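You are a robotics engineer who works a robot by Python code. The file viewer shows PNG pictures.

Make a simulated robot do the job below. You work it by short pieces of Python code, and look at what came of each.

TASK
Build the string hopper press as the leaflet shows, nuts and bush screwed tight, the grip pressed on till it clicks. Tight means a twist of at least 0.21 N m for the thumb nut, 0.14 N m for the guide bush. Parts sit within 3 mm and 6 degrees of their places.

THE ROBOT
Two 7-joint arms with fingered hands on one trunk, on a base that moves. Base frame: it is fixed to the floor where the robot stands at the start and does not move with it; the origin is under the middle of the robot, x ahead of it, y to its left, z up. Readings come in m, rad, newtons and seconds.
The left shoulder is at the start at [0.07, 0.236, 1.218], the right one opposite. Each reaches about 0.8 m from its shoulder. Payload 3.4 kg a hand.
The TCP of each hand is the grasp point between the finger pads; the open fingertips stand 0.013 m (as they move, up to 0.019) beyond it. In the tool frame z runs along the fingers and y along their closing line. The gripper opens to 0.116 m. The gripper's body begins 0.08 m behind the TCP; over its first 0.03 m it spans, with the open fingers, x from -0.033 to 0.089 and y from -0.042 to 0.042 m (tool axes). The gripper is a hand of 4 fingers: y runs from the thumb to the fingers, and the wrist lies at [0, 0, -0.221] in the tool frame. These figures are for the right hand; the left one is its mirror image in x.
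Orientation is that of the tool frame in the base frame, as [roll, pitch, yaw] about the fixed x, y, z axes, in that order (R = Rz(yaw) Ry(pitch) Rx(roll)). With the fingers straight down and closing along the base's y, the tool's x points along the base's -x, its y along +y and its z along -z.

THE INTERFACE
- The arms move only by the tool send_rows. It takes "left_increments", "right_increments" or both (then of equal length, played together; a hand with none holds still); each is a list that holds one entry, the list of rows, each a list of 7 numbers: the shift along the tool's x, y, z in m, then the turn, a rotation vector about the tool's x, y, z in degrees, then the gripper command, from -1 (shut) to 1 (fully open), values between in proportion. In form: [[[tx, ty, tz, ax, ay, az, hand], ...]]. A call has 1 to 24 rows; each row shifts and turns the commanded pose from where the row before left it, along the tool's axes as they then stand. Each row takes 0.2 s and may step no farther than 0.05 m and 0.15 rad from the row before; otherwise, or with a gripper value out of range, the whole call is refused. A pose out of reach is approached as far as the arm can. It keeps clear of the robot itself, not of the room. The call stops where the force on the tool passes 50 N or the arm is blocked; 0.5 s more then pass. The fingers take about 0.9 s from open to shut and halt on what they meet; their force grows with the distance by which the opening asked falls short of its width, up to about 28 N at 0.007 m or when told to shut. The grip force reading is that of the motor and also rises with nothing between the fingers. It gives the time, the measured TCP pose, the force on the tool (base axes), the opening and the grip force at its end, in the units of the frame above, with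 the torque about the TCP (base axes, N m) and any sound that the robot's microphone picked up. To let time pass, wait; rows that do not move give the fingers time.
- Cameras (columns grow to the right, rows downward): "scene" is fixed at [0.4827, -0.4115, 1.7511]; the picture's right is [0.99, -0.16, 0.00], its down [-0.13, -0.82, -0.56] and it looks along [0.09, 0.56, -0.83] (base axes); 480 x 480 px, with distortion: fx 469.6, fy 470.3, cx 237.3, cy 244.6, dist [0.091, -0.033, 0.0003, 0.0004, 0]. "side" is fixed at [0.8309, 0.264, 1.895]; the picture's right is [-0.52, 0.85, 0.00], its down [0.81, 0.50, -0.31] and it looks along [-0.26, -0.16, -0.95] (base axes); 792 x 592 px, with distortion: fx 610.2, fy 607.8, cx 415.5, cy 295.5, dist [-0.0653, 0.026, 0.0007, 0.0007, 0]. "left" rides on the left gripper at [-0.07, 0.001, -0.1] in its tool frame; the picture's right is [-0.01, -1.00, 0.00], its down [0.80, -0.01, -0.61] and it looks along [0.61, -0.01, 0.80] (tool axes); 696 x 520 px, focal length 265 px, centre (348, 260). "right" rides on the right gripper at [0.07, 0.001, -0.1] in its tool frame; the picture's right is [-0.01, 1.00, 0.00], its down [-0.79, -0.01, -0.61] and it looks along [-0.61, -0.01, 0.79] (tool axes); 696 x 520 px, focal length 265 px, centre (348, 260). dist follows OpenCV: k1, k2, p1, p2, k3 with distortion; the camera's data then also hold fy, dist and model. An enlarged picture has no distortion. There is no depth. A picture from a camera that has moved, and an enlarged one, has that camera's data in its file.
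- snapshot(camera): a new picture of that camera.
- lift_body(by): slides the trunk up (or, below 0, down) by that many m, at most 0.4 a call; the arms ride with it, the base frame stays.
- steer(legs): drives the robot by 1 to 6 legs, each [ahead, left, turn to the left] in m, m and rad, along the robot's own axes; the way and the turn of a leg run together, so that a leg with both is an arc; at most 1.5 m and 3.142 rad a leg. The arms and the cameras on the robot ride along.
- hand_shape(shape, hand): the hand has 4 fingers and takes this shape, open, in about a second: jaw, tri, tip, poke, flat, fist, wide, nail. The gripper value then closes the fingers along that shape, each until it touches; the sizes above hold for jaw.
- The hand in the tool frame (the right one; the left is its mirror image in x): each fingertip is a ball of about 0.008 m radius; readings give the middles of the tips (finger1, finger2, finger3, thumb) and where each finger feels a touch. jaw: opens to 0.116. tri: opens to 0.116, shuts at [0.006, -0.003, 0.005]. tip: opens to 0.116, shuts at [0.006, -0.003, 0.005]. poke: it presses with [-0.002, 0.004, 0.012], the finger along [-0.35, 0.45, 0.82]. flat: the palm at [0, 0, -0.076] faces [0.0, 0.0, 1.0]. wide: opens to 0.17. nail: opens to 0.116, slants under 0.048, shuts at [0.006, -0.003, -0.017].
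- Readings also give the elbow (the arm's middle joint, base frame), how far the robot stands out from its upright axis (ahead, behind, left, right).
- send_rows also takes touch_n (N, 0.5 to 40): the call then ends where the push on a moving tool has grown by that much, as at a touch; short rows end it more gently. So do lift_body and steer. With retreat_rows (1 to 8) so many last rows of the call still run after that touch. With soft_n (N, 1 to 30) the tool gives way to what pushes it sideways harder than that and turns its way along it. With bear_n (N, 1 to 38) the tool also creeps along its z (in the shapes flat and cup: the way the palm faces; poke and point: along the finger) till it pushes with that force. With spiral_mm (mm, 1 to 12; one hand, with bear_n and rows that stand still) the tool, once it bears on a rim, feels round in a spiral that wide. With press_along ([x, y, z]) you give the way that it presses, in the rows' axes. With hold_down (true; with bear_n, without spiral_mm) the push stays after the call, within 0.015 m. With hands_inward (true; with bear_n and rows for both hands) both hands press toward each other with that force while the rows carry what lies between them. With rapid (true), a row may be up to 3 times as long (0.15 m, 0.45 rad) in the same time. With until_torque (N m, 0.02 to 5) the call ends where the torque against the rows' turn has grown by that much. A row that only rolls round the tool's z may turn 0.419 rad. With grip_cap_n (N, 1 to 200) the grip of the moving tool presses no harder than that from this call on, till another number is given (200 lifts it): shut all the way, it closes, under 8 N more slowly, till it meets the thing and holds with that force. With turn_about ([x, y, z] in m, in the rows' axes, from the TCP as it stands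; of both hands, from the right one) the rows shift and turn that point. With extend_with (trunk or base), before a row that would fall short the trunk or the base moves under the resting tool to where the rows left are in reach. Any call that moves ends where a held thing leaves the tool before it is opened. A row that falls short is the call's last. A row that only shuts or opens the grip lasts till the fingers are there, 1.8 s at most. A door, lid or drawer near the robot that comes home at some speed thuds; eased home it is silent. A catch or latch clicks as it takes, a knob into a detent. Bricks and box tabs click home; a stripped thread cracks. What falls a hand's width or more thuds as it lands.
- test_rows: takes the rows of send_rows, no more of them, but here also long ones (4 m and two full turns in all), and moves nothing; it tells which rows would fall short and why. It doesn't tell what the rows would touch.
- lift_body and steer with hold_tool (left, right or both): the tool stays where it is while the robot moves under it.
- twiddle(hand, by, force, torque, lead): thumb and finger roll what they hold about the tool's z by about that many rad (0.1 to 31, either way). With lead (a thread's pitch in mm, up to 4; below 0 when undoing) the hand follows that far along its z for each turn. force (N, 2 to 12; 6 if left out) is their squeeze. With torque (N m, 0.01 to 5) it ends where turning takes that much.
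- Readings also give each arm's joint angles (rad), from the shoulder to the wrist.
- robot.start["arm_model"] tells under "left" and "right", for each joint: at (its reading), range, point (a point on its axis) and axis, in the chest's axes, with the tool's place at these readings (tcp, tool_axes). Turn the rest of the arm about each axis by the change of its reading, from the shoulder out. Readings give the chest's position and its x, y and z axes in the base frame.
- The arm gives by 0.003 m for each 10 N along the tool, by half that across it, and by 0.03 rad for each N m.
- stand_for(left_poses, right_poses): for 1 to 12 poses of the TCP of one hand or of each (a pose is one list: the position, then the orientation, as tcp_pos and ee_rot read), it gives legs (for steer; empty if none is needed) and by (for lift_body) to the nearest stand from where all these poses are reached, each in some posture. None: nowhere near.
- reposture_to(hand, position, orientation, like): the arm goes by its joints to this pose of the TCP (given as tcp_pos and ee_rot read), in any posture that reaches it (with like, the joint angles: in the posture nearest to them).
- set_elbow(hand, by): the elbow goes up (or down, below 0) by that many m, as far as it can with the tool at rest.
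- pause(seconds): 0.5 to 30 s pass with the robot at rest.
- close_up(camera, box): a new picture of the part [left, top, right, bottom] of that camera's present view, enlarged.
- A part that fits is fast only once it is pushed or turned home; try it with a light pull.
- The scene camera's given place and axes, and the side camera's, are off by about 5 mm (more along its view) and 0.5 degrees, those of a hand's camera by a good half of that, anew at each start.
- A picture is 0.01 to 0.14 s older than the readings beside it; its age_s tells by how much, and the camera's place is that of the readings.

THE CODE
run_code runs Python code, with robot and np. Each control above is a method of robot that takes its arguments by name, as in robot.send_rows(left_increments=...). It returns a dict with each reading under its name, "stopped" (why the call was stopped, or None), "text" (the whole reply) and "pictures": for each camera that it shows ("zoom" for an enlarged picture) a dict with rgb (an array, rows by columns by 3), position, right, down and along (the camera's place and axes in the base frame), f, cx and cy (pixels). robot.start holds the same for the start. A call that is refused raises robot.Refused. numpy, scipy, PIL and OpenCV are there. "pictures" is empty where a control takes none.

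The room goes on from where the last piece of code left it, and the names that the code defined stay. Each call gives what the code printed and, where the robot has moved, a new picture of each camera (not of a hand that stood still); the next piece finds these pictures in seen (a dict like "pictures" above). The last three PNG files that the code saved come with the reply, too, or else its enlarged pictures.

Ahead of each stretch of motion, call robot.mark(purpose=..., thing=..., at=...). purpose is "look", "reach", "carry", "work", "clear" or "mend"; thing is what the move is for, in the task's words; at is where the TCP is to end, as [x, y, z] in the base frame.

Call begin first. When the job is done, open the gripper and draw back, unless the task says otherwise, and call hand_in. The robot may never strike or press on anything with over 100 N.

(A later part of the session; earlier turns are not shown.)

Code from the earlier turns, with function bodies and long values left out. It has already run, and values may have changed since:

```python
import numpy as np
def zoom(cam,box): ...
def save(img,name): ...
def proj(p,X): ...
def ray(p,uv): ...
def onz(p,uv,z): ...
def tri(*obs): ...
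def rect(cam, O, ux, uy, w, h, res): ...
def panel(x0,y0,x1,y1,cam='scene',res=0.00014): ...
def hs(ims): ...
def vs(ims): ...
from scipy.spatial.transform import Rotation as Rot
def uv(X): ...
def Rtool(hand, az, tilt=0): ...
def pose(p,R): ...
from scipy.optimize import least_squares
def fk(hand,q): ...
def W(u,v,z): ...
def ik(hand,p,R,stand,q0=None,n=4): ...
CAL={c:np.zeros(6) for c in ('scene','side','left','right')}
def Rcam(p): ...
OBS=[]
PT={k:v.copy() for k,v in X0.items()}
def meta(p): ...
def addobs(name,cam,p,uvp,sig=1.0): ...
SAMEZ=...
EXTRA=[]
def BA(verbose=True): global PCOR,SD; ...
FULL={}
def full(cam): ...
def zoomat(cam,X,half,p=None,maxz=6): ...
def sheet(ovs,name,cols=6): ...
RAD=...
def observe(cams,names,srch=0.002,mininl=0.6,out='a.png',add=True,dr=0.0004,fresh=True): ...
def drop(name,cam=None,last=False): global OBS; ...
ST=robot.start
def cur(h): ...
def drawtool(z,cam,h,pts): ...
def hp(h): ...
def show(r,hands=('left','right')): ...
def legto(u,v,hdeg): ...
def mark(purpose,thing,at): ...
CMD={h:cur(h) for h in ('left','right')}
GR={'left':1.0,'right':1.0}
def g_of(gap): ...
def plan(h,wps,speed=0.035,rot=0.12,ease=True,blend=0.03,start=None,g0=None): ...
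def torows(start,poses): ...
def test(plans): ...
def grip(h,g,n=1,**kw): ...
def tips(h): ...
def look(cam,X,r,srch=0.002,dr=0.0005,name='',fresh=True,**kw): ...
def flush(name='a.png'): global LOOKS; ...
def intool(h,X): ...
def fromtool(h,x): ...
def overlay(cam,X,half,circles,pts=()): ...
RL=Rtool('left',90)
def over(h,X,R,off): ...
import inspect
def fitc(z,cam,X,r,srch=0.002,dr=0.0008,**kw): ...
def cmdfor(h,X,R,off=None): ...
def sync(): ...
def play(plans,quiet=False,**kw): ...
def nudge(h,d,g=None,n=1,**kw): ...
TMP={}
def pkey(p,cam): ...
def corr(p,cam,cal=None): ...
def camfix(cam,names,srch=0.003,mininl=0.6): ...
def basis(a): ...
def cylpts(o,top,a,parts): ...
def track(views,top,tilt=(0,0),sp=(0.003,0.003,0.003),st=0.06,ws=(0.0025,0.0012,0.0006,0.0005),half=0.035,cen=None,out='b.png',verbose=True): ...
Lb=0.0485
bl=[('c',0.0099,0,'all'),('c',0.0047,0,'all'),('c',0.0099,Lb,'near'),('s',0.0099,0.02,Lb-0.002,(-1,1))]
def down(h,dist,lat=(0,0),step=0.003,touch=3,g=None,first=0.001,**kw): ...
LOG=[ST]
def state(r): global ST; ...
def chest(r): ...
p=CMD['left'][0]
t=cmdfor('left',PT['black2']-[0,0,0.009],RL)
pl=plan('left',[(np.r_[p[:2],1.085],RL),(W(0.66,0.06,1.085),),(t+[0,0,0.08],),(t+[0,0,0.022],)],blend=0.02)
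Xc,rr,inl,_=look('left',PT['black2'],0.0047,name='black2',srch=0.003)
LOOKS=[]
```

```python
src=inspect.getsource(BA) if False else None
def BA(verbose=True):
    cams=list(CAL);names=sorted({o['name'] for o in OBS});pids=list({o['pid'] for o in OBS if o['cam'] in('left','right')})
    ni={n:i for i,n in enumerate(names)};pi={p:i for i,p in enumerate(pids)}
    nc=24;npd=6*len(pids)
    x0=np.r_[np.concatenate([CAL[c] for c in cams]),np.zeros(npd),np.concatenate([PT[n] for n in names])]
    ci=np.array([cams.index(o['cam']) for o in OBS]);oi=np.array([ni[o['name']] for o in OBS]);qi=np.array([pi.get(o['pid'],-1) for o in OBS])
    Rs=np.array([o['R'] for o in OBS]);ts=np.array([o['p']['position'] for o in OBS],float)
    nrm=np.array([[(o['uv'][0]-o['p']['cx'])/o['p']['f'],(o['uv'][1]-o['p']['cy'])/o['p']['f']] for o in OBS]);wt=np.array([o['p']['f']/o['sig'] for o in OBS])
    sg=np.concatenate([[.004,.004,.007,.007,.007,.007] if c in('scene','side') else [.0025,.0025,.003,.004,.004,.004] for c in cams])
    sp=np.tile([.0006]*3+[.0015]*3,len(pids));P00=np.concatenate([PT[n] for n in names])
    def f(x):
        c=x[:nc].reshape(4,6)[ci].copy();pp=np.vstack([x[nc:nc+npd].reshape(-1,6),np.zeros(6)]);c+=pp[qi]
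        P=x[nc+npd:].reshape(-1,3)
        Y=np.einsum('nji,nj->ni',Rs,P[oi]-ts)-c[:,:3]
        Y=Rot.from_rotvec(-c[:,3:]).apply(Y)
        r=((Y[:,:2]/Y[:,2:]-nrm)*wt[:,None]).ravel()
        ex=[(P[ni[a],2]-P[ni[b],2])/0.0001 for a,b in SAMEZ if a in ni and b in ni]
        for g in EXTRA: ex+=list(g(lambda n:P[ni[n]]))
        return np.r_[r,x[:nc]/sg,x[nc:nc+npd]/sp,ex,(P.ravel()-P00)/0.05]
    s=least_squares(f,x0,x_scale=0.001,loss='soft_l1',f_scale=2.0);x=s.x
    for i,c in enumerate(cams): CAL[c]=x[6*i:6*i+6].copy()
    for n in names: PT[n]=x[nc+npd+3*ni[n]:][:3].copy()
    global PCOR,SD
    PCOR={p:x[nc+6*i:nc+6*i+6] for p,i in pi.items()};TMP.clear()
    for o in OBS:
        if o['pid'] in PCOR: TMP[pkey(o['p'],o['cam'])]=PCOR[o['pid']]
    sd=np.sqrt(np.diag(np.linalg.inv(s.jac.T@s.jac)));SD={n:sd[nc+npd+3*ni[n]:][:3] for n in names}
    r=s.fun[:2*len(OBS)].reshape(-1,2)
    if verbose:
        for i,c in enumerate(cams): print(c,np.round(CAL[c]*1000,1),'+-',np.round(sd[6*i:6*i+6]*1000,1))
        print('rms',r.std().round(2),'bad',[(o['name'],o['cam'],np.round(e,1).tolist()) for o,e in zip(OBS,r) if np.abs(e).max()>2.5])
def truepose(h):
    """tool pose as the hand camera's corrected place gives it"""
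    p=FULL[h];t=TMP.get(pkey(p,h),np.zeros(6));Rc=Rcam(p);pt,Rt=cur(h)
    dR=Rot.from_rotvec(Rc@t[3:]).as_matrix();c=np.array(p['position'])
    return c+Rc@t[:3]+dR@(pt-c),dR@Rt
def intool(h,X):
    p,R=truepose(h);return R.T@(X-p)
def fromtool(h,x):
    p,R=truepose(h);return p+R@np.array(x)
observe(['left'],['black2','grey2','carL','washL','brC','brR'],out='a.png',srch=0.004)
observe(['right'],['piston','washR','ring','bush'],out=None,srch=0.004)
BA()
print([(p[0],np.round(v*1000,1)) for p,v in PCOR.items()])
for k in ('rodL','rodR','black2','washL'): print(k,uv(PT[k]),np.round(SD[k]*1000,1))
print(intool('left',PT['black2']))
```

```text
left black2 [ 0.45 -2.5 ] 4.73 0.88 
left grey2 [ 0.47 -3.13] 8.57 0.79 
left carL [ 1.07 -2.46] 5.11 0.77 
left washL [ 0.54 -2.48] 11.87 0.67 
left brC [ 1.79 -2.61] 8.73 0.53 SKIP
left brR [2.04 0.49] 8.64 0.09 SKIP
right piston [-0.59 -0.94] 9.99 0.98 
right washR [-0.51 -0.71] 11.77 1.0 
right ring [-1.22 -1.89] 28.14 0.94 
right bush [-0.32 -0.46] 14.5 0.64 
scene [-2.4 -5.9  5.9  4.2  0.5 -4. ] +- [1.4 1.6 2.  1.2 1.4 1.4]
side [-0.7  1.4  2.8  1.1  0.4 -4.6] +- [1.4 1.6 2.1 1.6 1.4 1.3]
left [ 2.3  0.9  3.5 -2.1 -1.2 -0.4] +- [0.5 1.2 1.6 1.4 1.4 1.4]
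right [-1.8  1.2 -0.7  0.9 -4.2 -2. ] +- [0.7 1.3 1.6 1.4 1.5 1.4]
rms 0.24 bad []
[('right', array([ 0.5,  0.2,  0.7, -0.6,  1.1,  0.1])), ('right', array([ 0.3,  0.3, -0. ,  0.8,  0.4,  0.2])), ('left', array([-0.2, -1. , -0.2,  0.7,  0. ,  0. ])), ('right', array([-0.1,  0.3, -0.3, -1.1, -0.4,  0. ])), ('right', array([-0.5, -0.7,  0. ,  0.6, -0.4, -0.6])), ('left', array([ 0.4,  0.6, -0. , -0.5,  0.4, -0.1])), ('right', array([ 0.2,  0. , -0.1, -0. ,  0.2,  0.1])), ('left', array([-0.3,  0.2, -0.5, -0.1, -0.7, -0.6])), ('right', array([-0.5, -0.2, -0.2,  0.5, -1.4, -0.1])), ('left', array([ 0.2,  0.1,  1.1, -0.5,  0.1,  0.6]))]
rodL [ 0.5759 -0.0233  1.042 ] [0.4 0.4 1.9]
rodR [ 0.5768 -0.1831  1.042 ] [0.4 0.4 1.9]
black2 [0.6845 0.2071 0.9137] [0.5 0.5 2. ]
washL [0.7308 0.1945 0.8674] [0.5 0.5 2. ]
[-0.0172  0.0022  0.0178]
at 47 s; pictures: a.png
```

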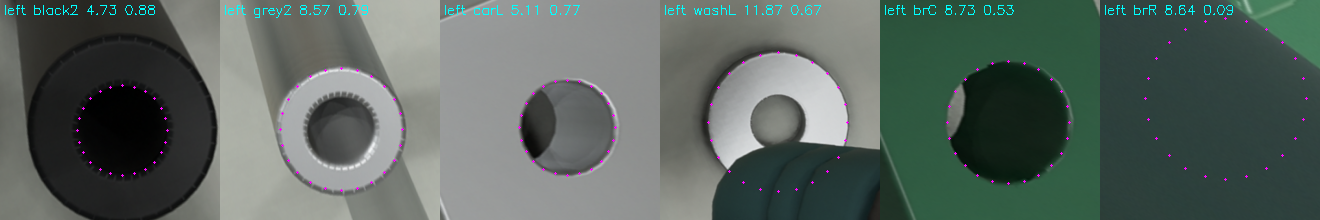

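```python
def goto_rel(h,xt,want,n=3,g=None,**kw):
    """shift the tool so that a point now at xt (tool axes) comes to want"""
    d=CMD[h][1]@(np.array(xt)-np.array(want));p,R=CMD[h];g0=GR[h];g=g0 if g is None else g
    fr={1:[1],2:[.65,1],3:[.45,.85,1],4:[.3,.65,.9,1],5:[.2,.48,.75,.93,1]}[n]
    lat=d*[1,1,0]
    return play({h:[(p+lat*min(1,a*1.5)+(d-lat)*a,R,g0+(g-g0)*a) for a in fr]},**kw)
goto_rel('left',intool('left',PT['black2']),[-0.019,0,-0.003],g=g_of(0.031))
Xc,rr,inl,_=look('left',PT['black2'],0.0047,name='black2',srch=0.003);print(intool('left',Xc),rr,inl)
```

```text
t=47.8 stopped=None
 left uvz=[0.6843 0.1865 0.9106] lean=[ 0.09 -0.11] F=[-0.1  1.3  0.4] M=[ 0.02 -0.02 -0.01] gap=0.0297 gf=0.0 q=[ 1.49  0.98 -1.73  1.67 -1.64  1.35  0.7 ]
 left joints allow a turn about the tool's z of: [3.665, -2.269]
 err left [-0.4 -0.6 -0.7] [0. 0. 0.]
[-0.0218 -0.0003 -0.0032] 0.004615813220568988 0.90625
at 48 s; pictures: scene, left, side, 374_zoom.png
```

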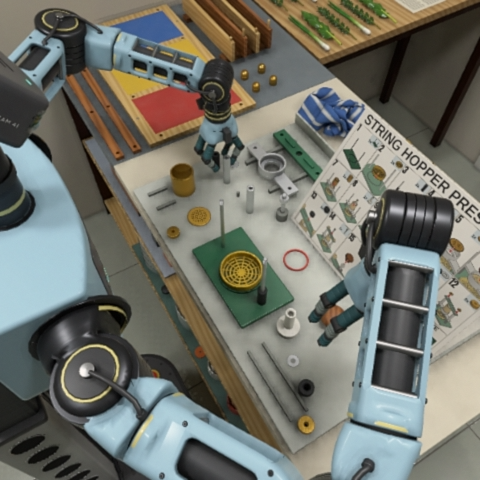

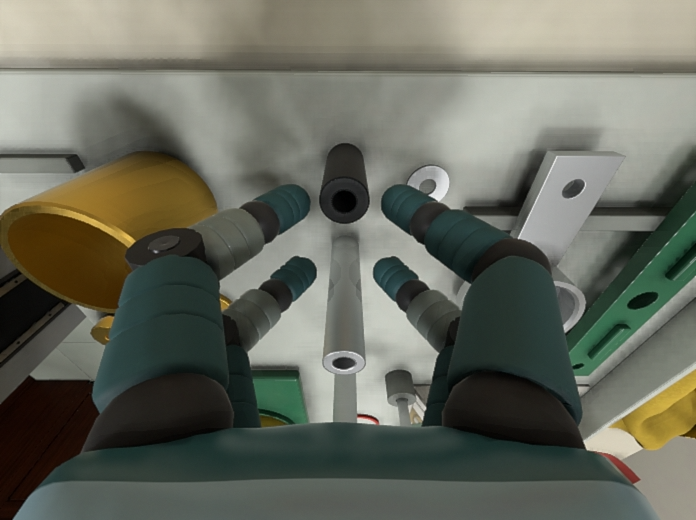

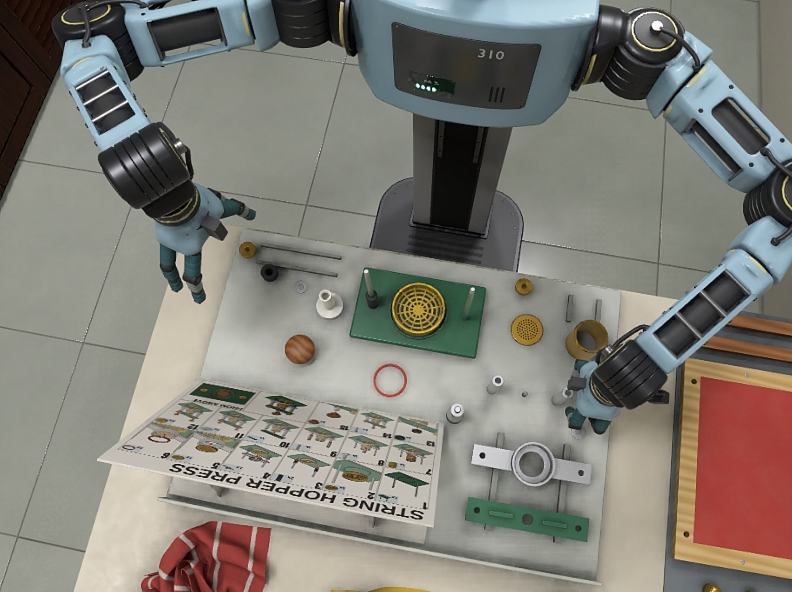

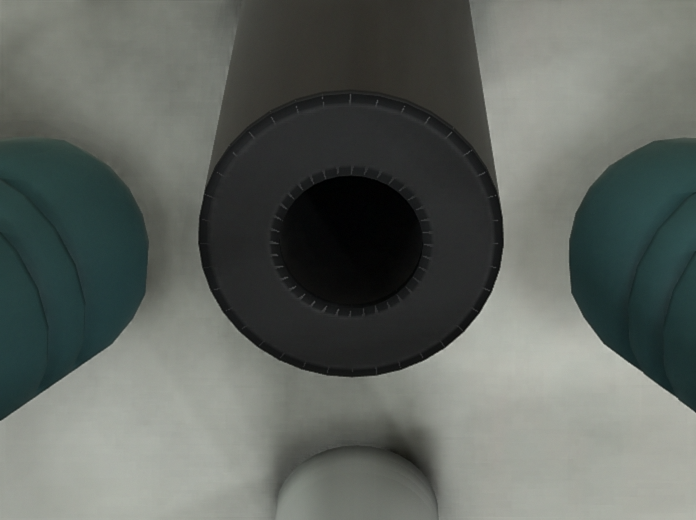

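```python
def camfix(cam,names,srch=0.004,mininl=0.6,quiet=False):
    p=full(cam);k=pkey(p,cam);TMP.pop(k,None);ob=[]
    for n in names:
        pc=corr(p,cam)
        if (PT[n]-pc['position'])@pc['along']<0.03: continue
        c=proj(pc,PT[n])[0];m=RAD[n]*pc['f']/((PT[n]-pc['position'])@pc['along'])*0.7
        if not(m<c[0]<p['rgb'].shape[1]-m and m<c[1]<p['rgb'].shape[0]-m) or (cam in('left','right') and c[1]>430): continue
        z=zoomat(cam,PT[n],RAD[n]+srch+0.003)
        if z is None: continue
        Xc,rr,inl,px,ov=fitc(z,cam,PT[n],RAD[n],srch,0.0003+RAD[n]*0.02)
        if inl>=mininl and abs(rr-RAD[n])<0.0004+RAD[n]*0.02: ob.append((n,z,px));LOOKS.append((f'{cam} {n} {inl:.2f}',ov))
    if not ob: print('camfix: nothing');return
    def f(x):
        r=[(proj(corr(z,cam,CAL[cam]+x),PT[n])[0]-px)/z['f']*((PT[n]-z['position'])@z['along'])/0.0002 for n,z,px in ob]
        return np.r_[np.concatenate(r),x[:3]/0.001,x[3:]/0.0015]
    s=least_squares(f,np.zeros(6),x_scale=0.001,loss='soft_l1');TMP[k]=s.x
    if not quiet: print('camfix',cam,[n for n,_,_ in ob],'shift uvz',np.round(uv(Rcam(p)@s.x[:3])*1000,1),'rot',np.round(s.x[3:]*1000,1),'res mm',np.round(np.abs(s.fun[:-6]).max()*0.2,2))
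LOOKS=[]
camfix('left',['black2','grey2','carL','washL','barrel','brC','brR'],mininl=0.5);flush()
print(uv(truepose('left')[0]),intool('left',PT['black2']))
o=[o for o in OBS if o['cam']=='left'][-1];print('prev shift',np.round(uv(o['R']@PCOR[o['pid']][:3])*1000,1))
for r in LOG[-5:]:
    c=np.array(r['chest position']);A=np.array(r['chest axes']).T
    print(uv(np.array(r['left_tcp_pos'])),uv(c+A@fk('left',r['left_joint angles'])[0]),uv(c))
```

```text
camfix left ['black2', 'grey2', 'carL', 'washL', 'barrel', 'brC', 'brR'] shift uvz [-0.1 -0.6  1.1] rot [-0.5 -0.1  1.5] res mm 0.1
[0.6842 0.1858 0.9117] [-0.0214 -0.0003 -0.0021]
prev shift [-0.2  1.  -0.5]
[ 0.5755 -0.1998  0.9758] [ 0.5727 -0.2001  0.9763] [ 0.1926 -0.0917  1.2209]
[ 0.5747 -0.1999  0.9692] [ 0.5721 -0.2003  0.9708] [ 0.1926 -0.0916  1.2209]
[ 0.575  -0.2005  0.969 ] [ 0.5735 -0.2002  0.9707] [ 0.193  -0.0923  1.2209]
[0.6869 0.1889 0.9321] [0.6843 0.1896 0.9334] [ 0.1928 -0.0911  1.2178]
[0.6843 0.1865 0.9106] [0.6818 0.1851 0.9118] [ 0.1928 -0.0913  1.2178]
at 48 s; pictures: a.png
```

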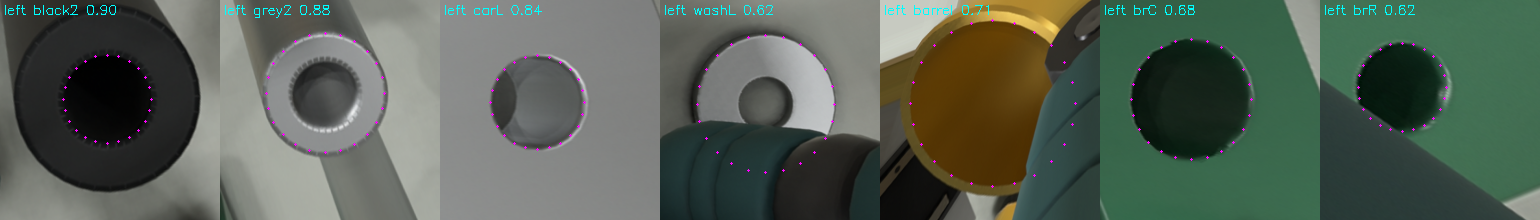

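```python
p,R=CMD['left'];p=p+W(0,0.0015,0)
r=play({'left':[(p,R,g_of(0.026)),(p,R,-1)]},grip_cap_n=10);print(r['left_fingertips'])
camfix('left',['grey2','carL','barrel','brC'])
top,a=track({'left':bl},PT['black2'],cen=PT['black2']-[0,0,0.025],out=None);hb=intool('left',top);print(hb)
hbot=intool('left',top-a*Lb)
p0=CMD['left'][0];goal=PT['rodL']+[0,0,0.005]-RL@hbot
mark('carry','black spacer',np.r_[goal[:2],0.970])
pl=plan('left',[(p0+[0,0,0.09],RL),(W(0.63,0.06,1.115),),(goal+[0,0,0.02],),(goal,)],blend=0.03)
r=play({'left':pl});LOOKS=[]
camfix('left',['ring','die','nutL','basket2','rodR','piston','spindle','grey1'])
g0=fromtool('left',hb)
top,a=track({'left':bl},g0,cen=g0-[0,0,0.025]);print(intool('left',top),'off',uv(top-a*Lb-PT['rodL']));flush()
```

```text
t=49.4 stopped=None
 left uvz=[0.6834 0.1879 0.9099] lean=[ 0.09 -0.11] F=[ 0.2 -0.2 -0.6] M=[0.01 0.03 0.01] gap=0.0107 gf=8.3 q=[ 1.49  0.98 -1.73  1.67 -1.64  1.35  0.7 ]
 left_touch: [[-0.0195, 0.0096, 0.0042], -, -, [-0.0204, -0.0088, 0.0047]]
 left joints allow a turn about the tool's z of: [3.665, -2.269]
 err left [-0.9 -0.1 -0.7] [0. 0. 0.]
[[-0.0183, 0.0173, 0.0056], [0.019, 0.0068, 0.0051], [0.0189, -0.0078, 0.0051], [-0.0183, -0.0169, 0.0051]]
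camfix left ['carL', 'barrel', 'brC'] shift uvz [ 0.4 -1.7  0.7] rot [-0.  -0.6  0.7] res mm 0.1
track top [0.6832 0.208  0.9141] tilt deg [-1.34  1.09] inl 0.95
[-0.0219  0.0005 -0.0036]
t=52.7 stopped=None
 left uvz=[ 0.5751 -0.044   1.0936] lean=[-0.15  0.17] F=[0.2 0.3 0.1] M=[-0.05 -0.01 -0.02] gap=0.0092 gf=9.9 q=[ 1.83  0.51 -1.52  1.93 -1.3   1.65  1.43]
 left_touch: [[-0.0202, 0.0106, 0.0039], -, -, [-0.0199, -0.0084, 0.0045]]
 left joints allow a turn about the tool's z of: [4.363, -1.571]
 err left [-0.3  0.4  1.7] [ 0.17  0.15 -0.25]
camfix left ['ring', 'rodR', 'piston', 'spindle', 'grey1'] shift uvz [-0.3 -1.2  0.6] rot [-0.2 -0.1 -0.1] res mm 0.07
track top [ 0.5752 -0.0226  1.0991] tilt deg [-1.68  1.7 ] inl 0.9
[-0.0226 -0.0003 -0.0048] off [ 0.0008 -0.0007  0.0086]
at 53 s; pictures: scene, left, side, b.png, a.png
```

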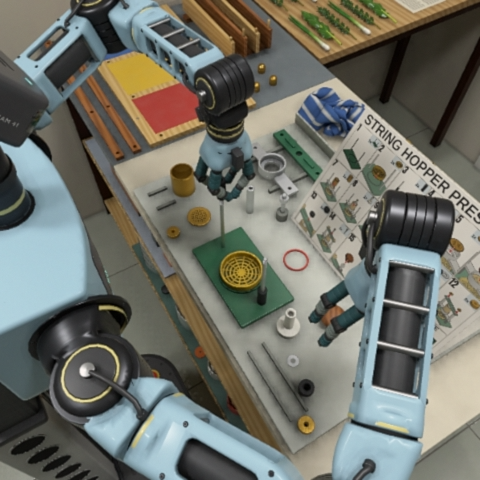

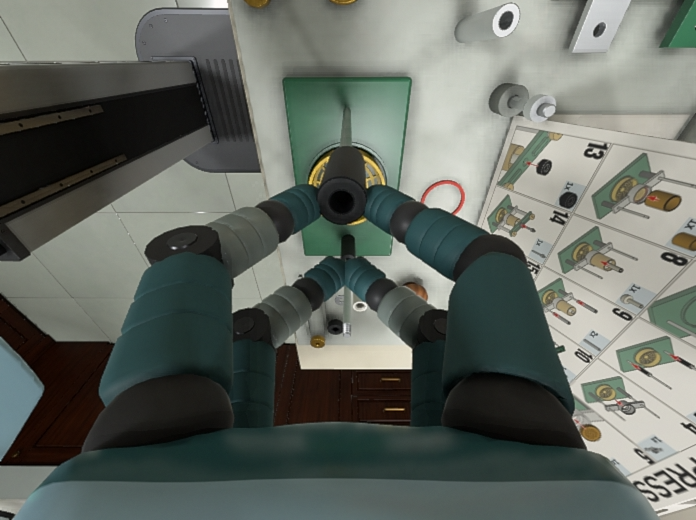

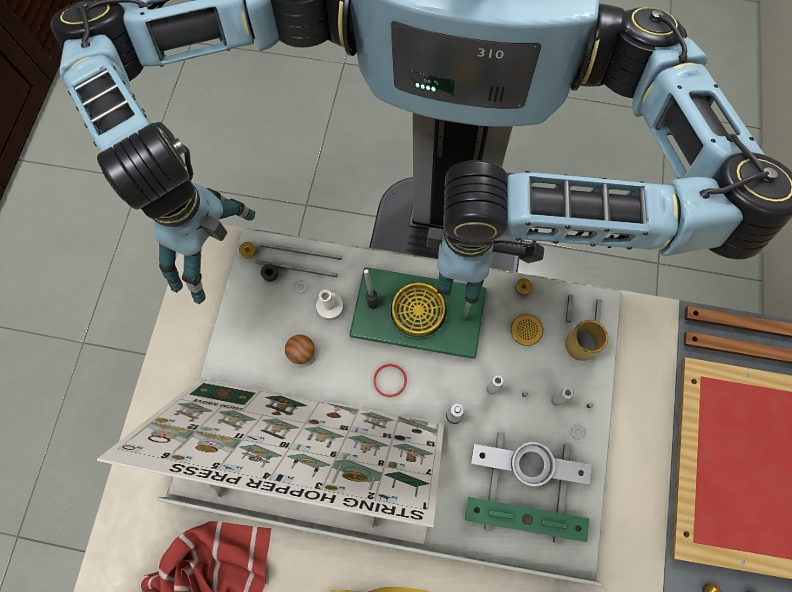

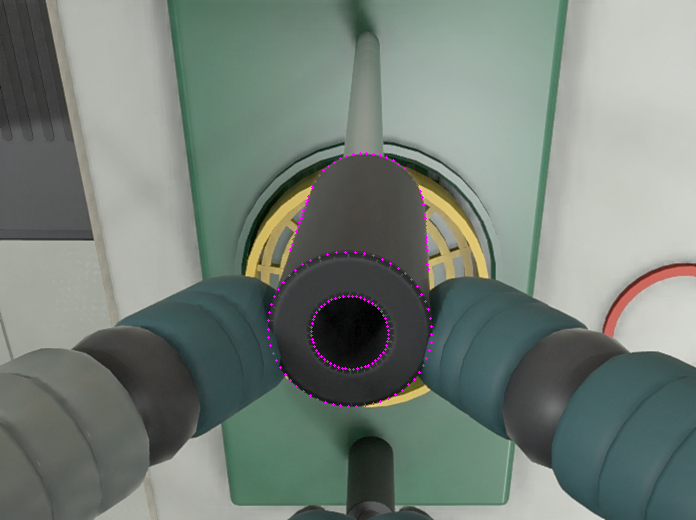

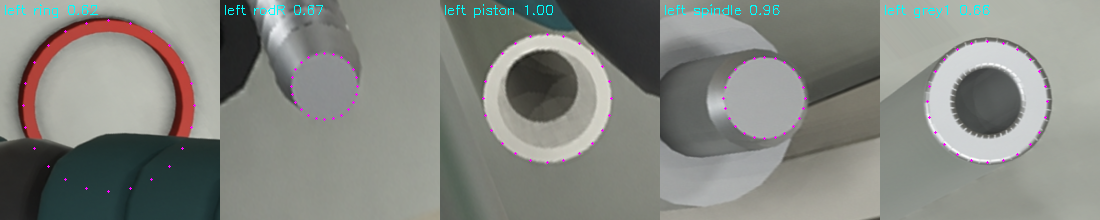

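```python
r=down('left',0.024,lat=(-0.0004,0.0005),touch=3,step=0.004)
```

```text
t=54.8 stopped=stopped in row 7 (left hand): the force on the tool changed by as much as was asked; the commanded pose now lies on the row's line, as far along as the tool got
 left uvz=[ 0.5743 -0.0454  1.0719] lean=[-0.15  0.17] F=[-0.4  0.4  0. ] M=[ 0.02  0.02 -0.02] gap=0.0098 gf=9.8 q=[ 1.79  0.51 -1.55  1.95 -1.35  1.62  1.44]
 left_touch: [[-0.0207, 0.0101, 0.004], -, -, [-0.0199, -0.0091, 0.0039]]
 left joints allow a turn about the tool's z of: [4.363, -1.571]
 stopped in row 7 (left hand): the force on the tool changed by as much as was asked; the commanded pose now lies on the row's line, as far along as the tool got
 err left [-0.4 -1.9  2.3] [0. 0. 0.]
at 55 s; pictures: scene, left, side
```

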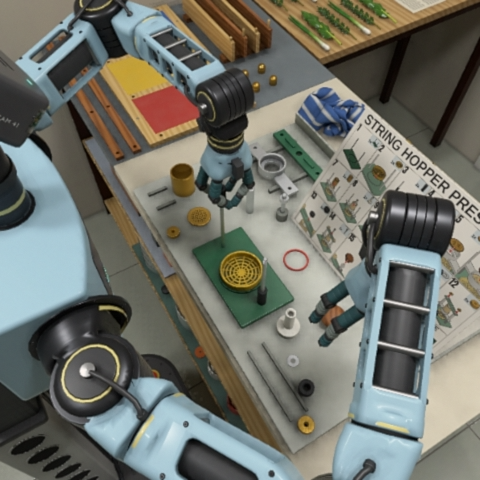

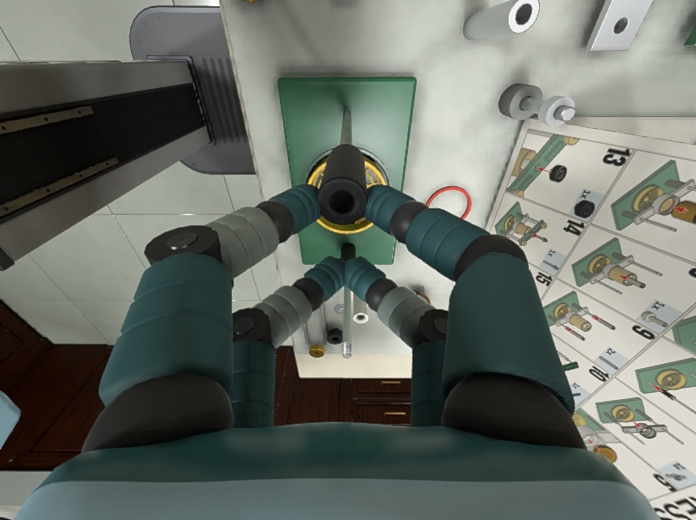

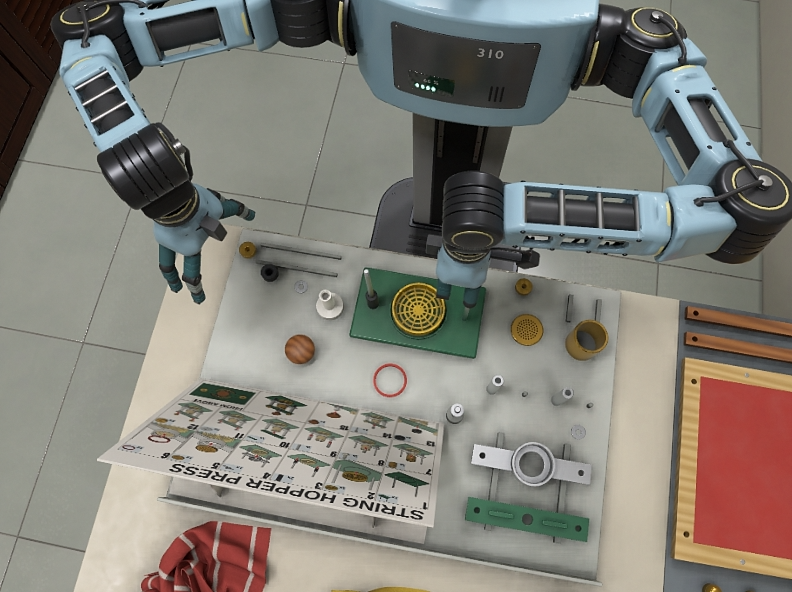

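```python
LOOKS=[]
camfix('left',['ring','rodR','piston','spindle','grey1'])
g0=fromtool('left',hb)
top,a=track({'left':bl},g0,cen=g0-[0,0,0.025]);print(intool('left',top),'bottom off',uv(top-a*Lb-PT['rodL']),'top off',uv(top-PT['rodL']))
r=LOG[-1];c=np.array(r['chest position']);A=np.array(r['chest axes']).T
for r in LOG[-2:]:
    c=np.array(r['chest position']);A=np.array(r['chest axes']).T
    print(uv(np.array(r['left_tcp_pos'])),uv(c+A@fk('left',r['left_joint angles'])[0]),uv(c))
```

```text
camfix left ['rodR', 'piston', 'spindle'] shift uvz [ 0.3 -0.9 -0.7] rot [0.5 0.1 0.2] res mm 0.13
track top [ 0.5753 -0.0233  1.0772] tilt deg [-1.16  0.61] inl 0.86
[-0.0231 -0.0005 -0.0059] bottom off [ 0.0004 -0.0004 -0.0133] top off [-0.0006  0.0001  0.0352]
[ 0.5751 -0.044   1.0936] [ 0.572  -0.0441  1.0957] [ 0.1929 -0.0914  1.2197]
[ 0.5743 -0.0454  1.0719] [ 0.5713 -0.0455  1.0737] [ 0.1929 -0.0915  1.2196]
at 55 s; pictures: b.png
```

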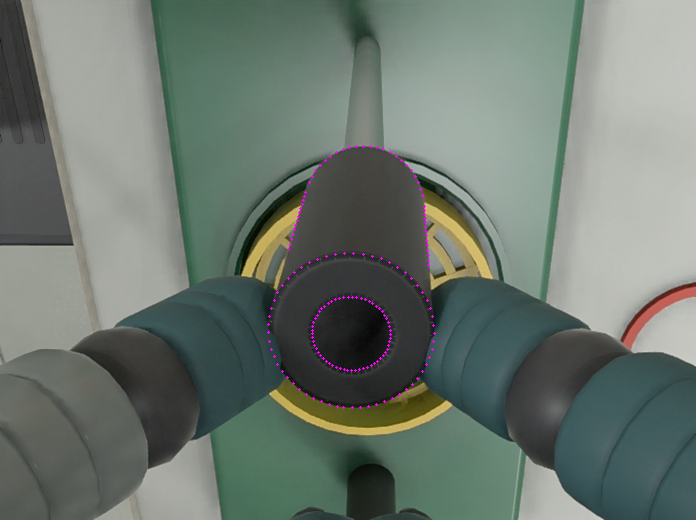

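```python
p,R=CMD['left']
pl=plan('left',[(p+W(0.0005,0,-0.012),RL),(np.r_[(p+W(0.0008,0,0))[:2],0.9705],)],speed=0.012)
r=play({'left':pl},soft_n=3)
if r['stopped'] is None and abs(cur('left')[0][2]-0.9705)<0.004:
    mark('clear','black spacer',np.r_[CMD['left'][0][:2],1.075])
    r=grip('left',g_of(0.034))
    p=CMD['left'][0];RC=Rtool('left',60)
    t=PT['cup']+[0,0,0.0]
    mark('reach','carrier',t)
    pl=plan('left',[(np.r_[p[:2],1.075],RL),(W(0.70,0.06,1.07),Rtool('left',75),g_of(0.06)),(t+[0,0,0.09],RC,g_of(0.08)),(t+[0,0,0.03],)],blend=0.02)
    test({'left':pl});r=play({'left':pl})
    for n in('black1','black2'): RAD.pop(n,None)
    observe(['left'],['cup','carL','carR','brL','brC','brR','washL','grey1','grey2','spindle'],out='a.png',srch=0.004)
    save(overlay('scene',PT['rodL']*[1,1,0]+[0,0,0.9],0.05,[(PT['rodL']*[1,1,0]+[0,0,0.9265],0.01)]),'b.png')
```

```text
t=57.5 stopped=None
 left uvz=[ 0.5762 -0.0459  0.9709] lean=[ 0.09 -0.17] F=[-0.7 -0.5 -0.3] M=[ 0.02 -0.01  0.  ] gap=0.0098 gf=10.3 q=[ 1.62  0.51 -1.7   1.98 -1.58  1.45  1.47]
 left_touch: [[-0.0203, 0.0107, 0.0039], -, -, [-0.0202, -0.009, 0.0038]]
 left joints allow a turn about the tool's z of: [4.363, -1.396]
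 err left [ 1.  -0.5  0.4] [-0.17 -0.09  0.03]
t=59.3 stopped=None
 left uvz=[ 0.5749 -0.0446  0.9704] lean=[ 0.09 -0.17] F=[ 0.5 -0.5 -0.4] M=[-0.01 -0.01 -0.01] gap=0.035 gf=0.0 q=[ 1.62  0.51 -1.7   1.98 -1.58  1.45  1.47]
 left_mean force: [0.18, 0.2, -0.17]
 right_mean force: [0.24, -0.05, 0.04]
 left joints allow a turn about the tool's z of: [4.363, -1.396]
 err left [-1.3  1.4 -0.5] [0. 0. 0.]
left (15 rows): every row is in reach
left fingertips at the last pose, as now bent (base frame): [[0.676, 0.425, 0.927], [0.673, 0.387, 0.927], [0.72, 0.38, 0.928], [0.727, 0.417, 0.928]]
t=62.7 stopped=None
 left uvz=[0.7981 0.1216 0.9292] lean=[-0.34 -0.07] F=[-0.6 -0.5  0. ] M=[-0.01  0.    0.  ] gap=0.0789 gf=0.1 q=[ 1.48  0.46 -1.63  0.94 -1.58  1.44 -0.03]
 left joints allow a turn about the tool's z of: [2.967, -2.967]
 err left [ 0.7  0.  -2.4] [-0.07  0.34  0.3 ]
left cup [ 0.57 -0.31] 30.43 0.92 
left carL [ 0.3  -0.98] 4.91 0.76 
left carR [0.69 0.19] 5.05 0.83 
left brC [-0.16 -0.34] 8.83 0.62 
left brR [5.22 1.59] 4.94 0.1 SKIP
left washL [ 0.79 -1.05] 11.72 0.98 
left grey1 [2.29 0.93] 8.9 0.68 
left grey2 [ 1.87 -0.77] 8.88 0.24 SKIP
left spindle [1.74 2.01] 3.74 0.36 SKIP
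at 63 s; pictures: scene, left, side, a.png, b.png
```

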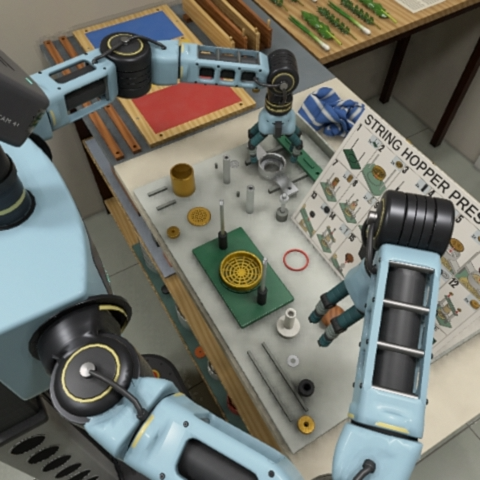

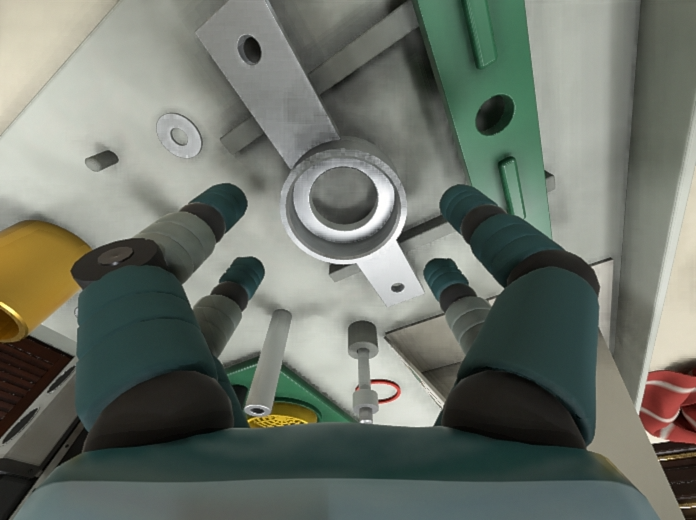

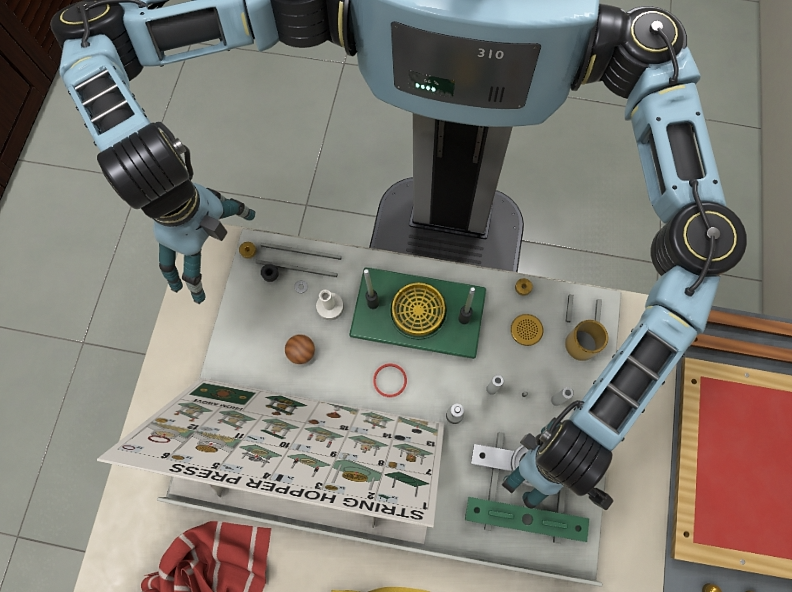

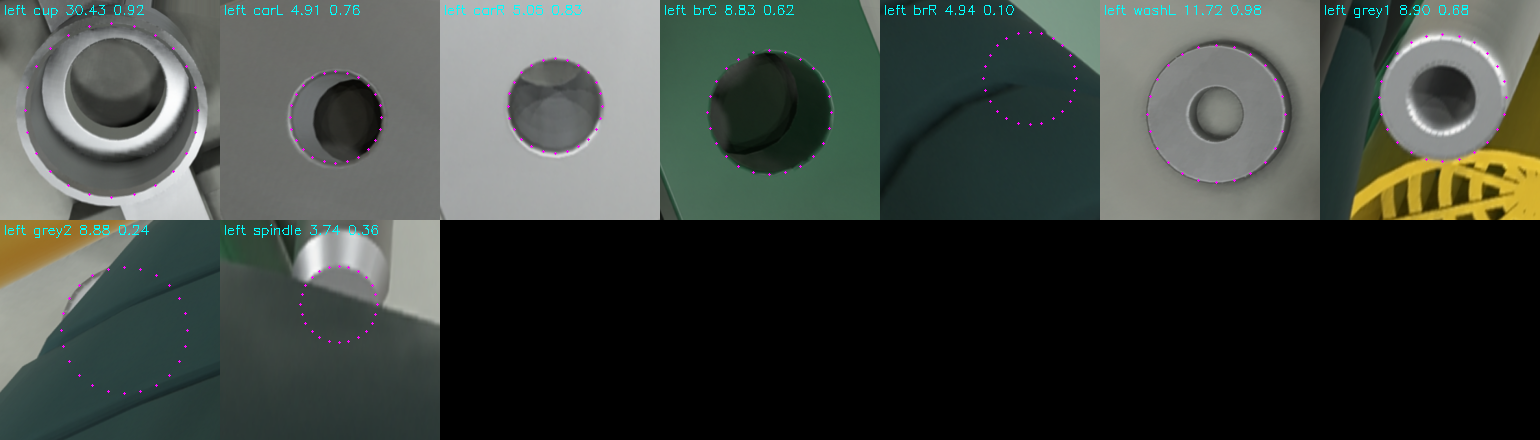

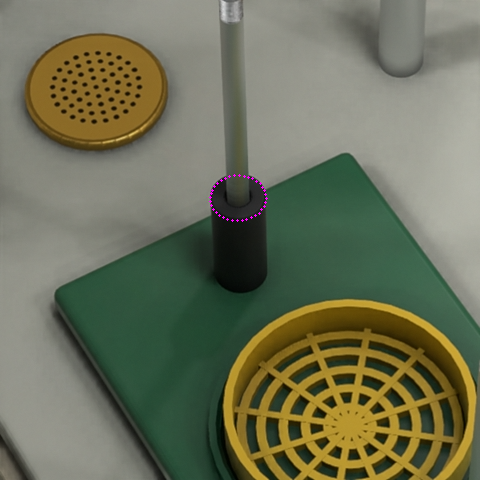

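```python
drop('grey1','left',last=True)
BA()
xt=intool('left',PT['cup']);print(xt,uv(PT['cup']),uv(PT['carL']),uv(PT['carR']))
goto_rel('left',xt,[0,0,-0.003],n=4)
LOOKS=[];camfix('left',['cup','carL','carR','brC','washL']);print(intool('left',PT['cup']))
```

```text
scene [-2.5 -5.9  5.8  4.2  0.6 -3.7] +- [1.4 1.6 1.9 1.1 1.4 1.3]
side [-0.8  1.5  2.8  1.1  0.5 -4.4] +- [1.4 1.6 2.1 1.6 1.4 1.2]
left [ 2.3  0.9  3.3 -2.3 -1.7 -0. ] +- [0.5 1.2 1.6 1.3 1.4 1.3]
right [-1.8  1.1 -0.7  0.9 -4.3 -1.8] +- [0.7 1.3 1.6 1.4 1.5 1.4]
rms 0.24 bad []
[ 0.0007 -0.      0.0285] [0.7974 0.1215 0.9014] [0.797  0.2014 0.885 ] [0.7978 0.0416 0.885 ]
t=64.1 stopped=None
 left uvz=[0.7982 0.1207 0.8984] lean=[-0.24  0.  ] F=[0.5 0.  1. ] M=[ 0.02 -0.04  0.02] gap=0.0789 gf=0.0 q=[ 1.42  0.44 -1.64  0.9  -1.6   1.38 -0.04]
 left joints allow a turn about the tool's z of: [2.967, -2.967]
 err left [ 0.7 -0.2  0.7] [ 0.07 -0.11  0.  ]
camfix left ['cup', 'carL', 'carR', 'brC', 'washL'] shift uvz [-0.4 -0.  -0.2] rot [-0.1  0.  -0.7] res mm 0.11
[-0.0006  0.0008 -0.0032]
at 64 s; pictures: scene, left, side, 434_zoom.png, 435_zoom.png, 436_zoom.png
```

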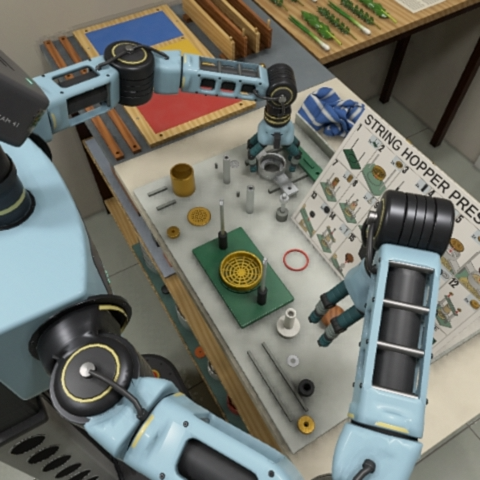

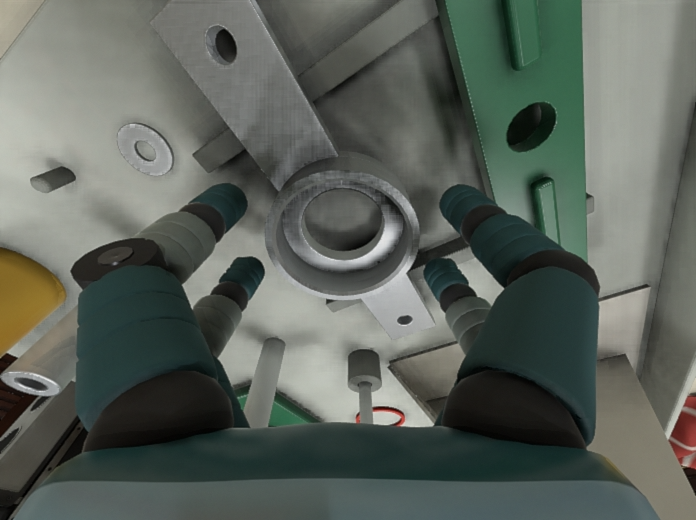

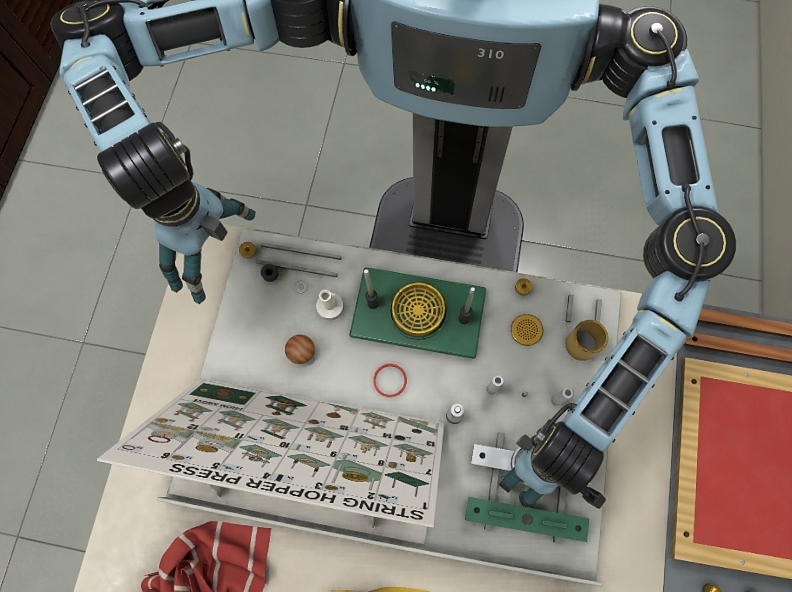

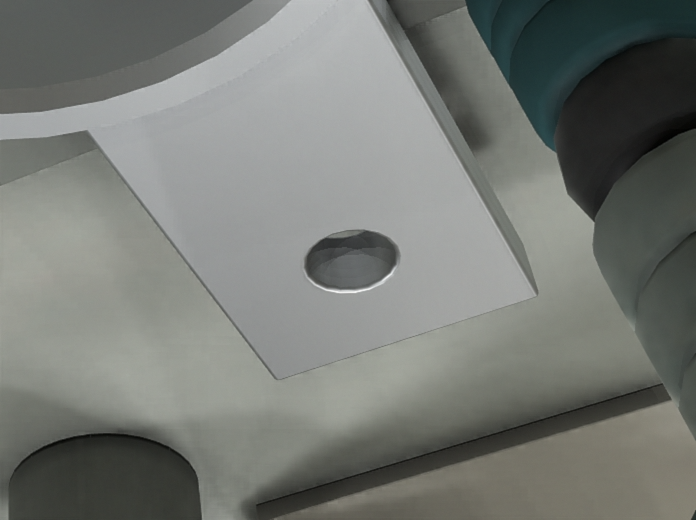

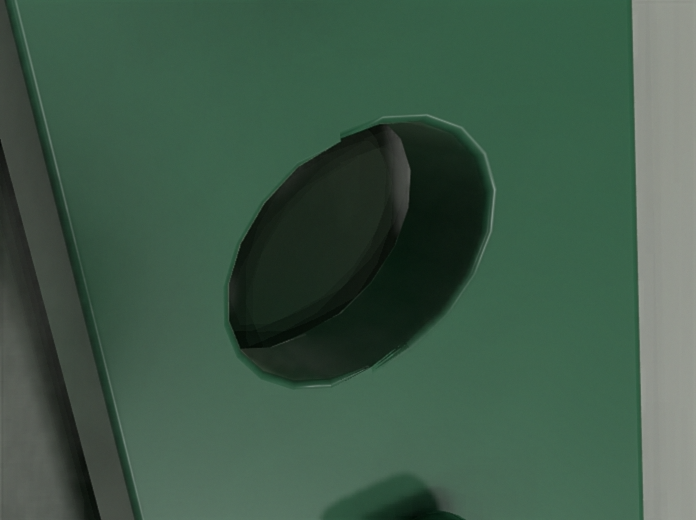

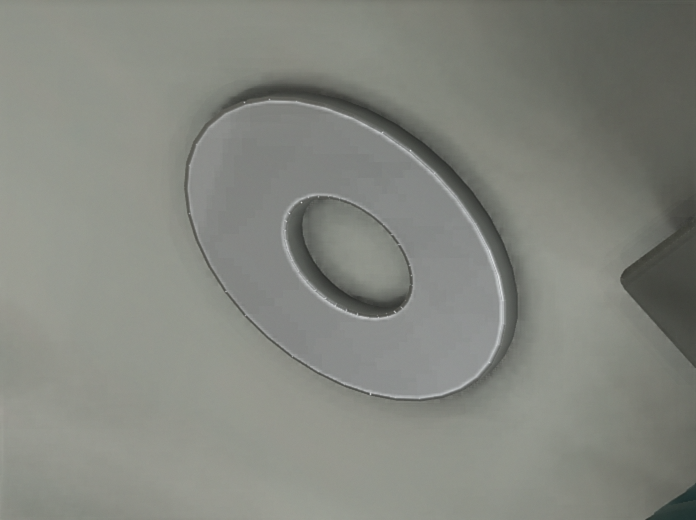

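```python
r=grip('left',-1,grip_cap_n=18)
camfix('left',['brC','washL','grey2'])
def holes(h,guess,rad,srch=0.003):
    out={}
    for k,X in guess.items():
        Xc,rr,inl,o=look(h,X,rad[k],name=k,srch=srch,fresh=False);out[k]=(Xc,rr,inl,o)
        print(' ',k,uv(Xc),round(rr*1000,2),round(inl,2),'tool',intool(h,Xc))
    return out
LOOKS=[]
H_=holes('left',{k:PT[k] for k in('carL','carR','cup')},RAD)
hc={k:intool('left',v[0]) for k,v in H_.items()}
p0,R0=CMD['left']
def align2(hL,hR,TL_,TR_,R):
    """tool pose (level R turned about the vertical) that puts in-hand points hL,hR over TL_,TR_"""
    a=R@(hL-hR);b=TL_-TR_;dy=np.arctan2(b[1],b[0])-np.arctan2(a[1],a[0])
    R2=Rot.from_euler('z',dy).as_matrix()@R
    return (TL_+TR_)/2-R2@(hL+hR)/2,R2,np.degrees(dy)
if all(t!='-' for t in r['left_touch']) if isinstance(r.get('left_touch'),list) else True:
    goal,Rg,dy=align2(hc['carL'],hc['carR'],PT['rodL']+[0,0,0.016],PT['rodR']+[0,0,0.016],R0);print(uv(goal),dy)
    mark('carry','carrier',goal-[0,0,0.123])
    pl=plan('left',[(p0+[0,0,0.11],R0),(W(0.70,0.02,1.095),),(goal+[0,0,0.022],Rg),(goal,)],blend=0.03,speed=0.03)
    r=play({'left':pl})
    camfix('left',['ring','die','nutL','piston','spindle','grey1','washR','bush'])
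    H_=holes('left',{k:fromtool('left',v) for k,v in hc.items()},RAD)
    print(uv(PT['rodL']),uv(PT['rodR']))
flush()
```

```text
t=65.7 stopped=None
 left uvz=[0.7982 0.1205 0.8982] lean=[-0.24  0.  ] F=[-0.3  0.2 -0.1] M=[-0.   -0.01 -0.04] gap=0.0523 gf=17.8 q=[ 1.42  0.44 -1.64  0.9  -1.6   1.38 -0.04]
 left_mean force: [0.02, -0.06, 0.3]
 left_touch: [[-0.0164, 0.0314, 0.005], [0.0163, 0.031, 0.005], [0.0157, -0.0292, 0.0058], [-0.0173, -0.0282, 0.0041]]
 right_mean force: [0.17, -0.19, 0.06]
 left joints allow a turn about the tool's z of: [2.967, -2.967]
 err left [-0.1 -0.2 -0.2] [-0.    0.   -0.11]
camfix left ['brC', 'washL'] shift uvz [-0.5 -0.2  0.1] rot [-0.2  0.1 -0.5] res mm 0.05
  carL [0.7964 0.2016 0.885 ] 4.97 0.74 tool [-0.07    0.0416  0.0133]
  carR [0.7978 0.0419 0.885 ] 5.01 0.7 tool [ 0.0679 -0.039   0.0133]
  cup [0.7972 0.1218 0.9014] 30.7 0.86 tool [-0.0011  0.0013 -0.0031]
[ 0.5769 -0.1048  1.0712] -0.18370935336037392
t=69.9 stopped=None
 left uvz=[ 0.5736 -0.1038  1.0744] lean=[-0.18  0.1 ] F=[ 0.4 -0.7 -1.3] M=[-0.04  0.01 -0.01] gap=0.0515 gf=18.2 q=[ 1.77  0.3  -1.53  1.8  -1.36  1.62  0.99]
 left_touch: [[-0.0155, 0.0308, 0.0052], [0.0156, 0.0313, 0.0048], [0.016, -0.0287, 0.0039], [-0.0174, -0.0286, 0.0036]]
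 left joints allow a turn about the tool's z of: [4.014, -2.094]
 err left [-3.3  1.1  3.2] [ 0.1  -0.06  0.3 ]
camfix left ['ring'] shift uvz [ 0.7 -0.5  0.3] rot [-0.1  0.4  0.3] res mm 0.03
  carL [ 0.5738 -0.0225  1.0615] 5.01 0.76 tool [-0.0708  0.041   0.0133]
  carR [ 0.5761 -0.1799  1.0613] 5.05 0.54 tool [ 0.0648 -0.039   0.0133]
  cup [ 0.5751 -0.101   1.0778] 30.14 0.88 tool [-0.0032  0.001  -0.0032]
[ 0.5759 -0.0234  1.0419] [ 0.5767 -0.1831  1.0419]
at 70 s; pictures: scene, left, side, a.png
```

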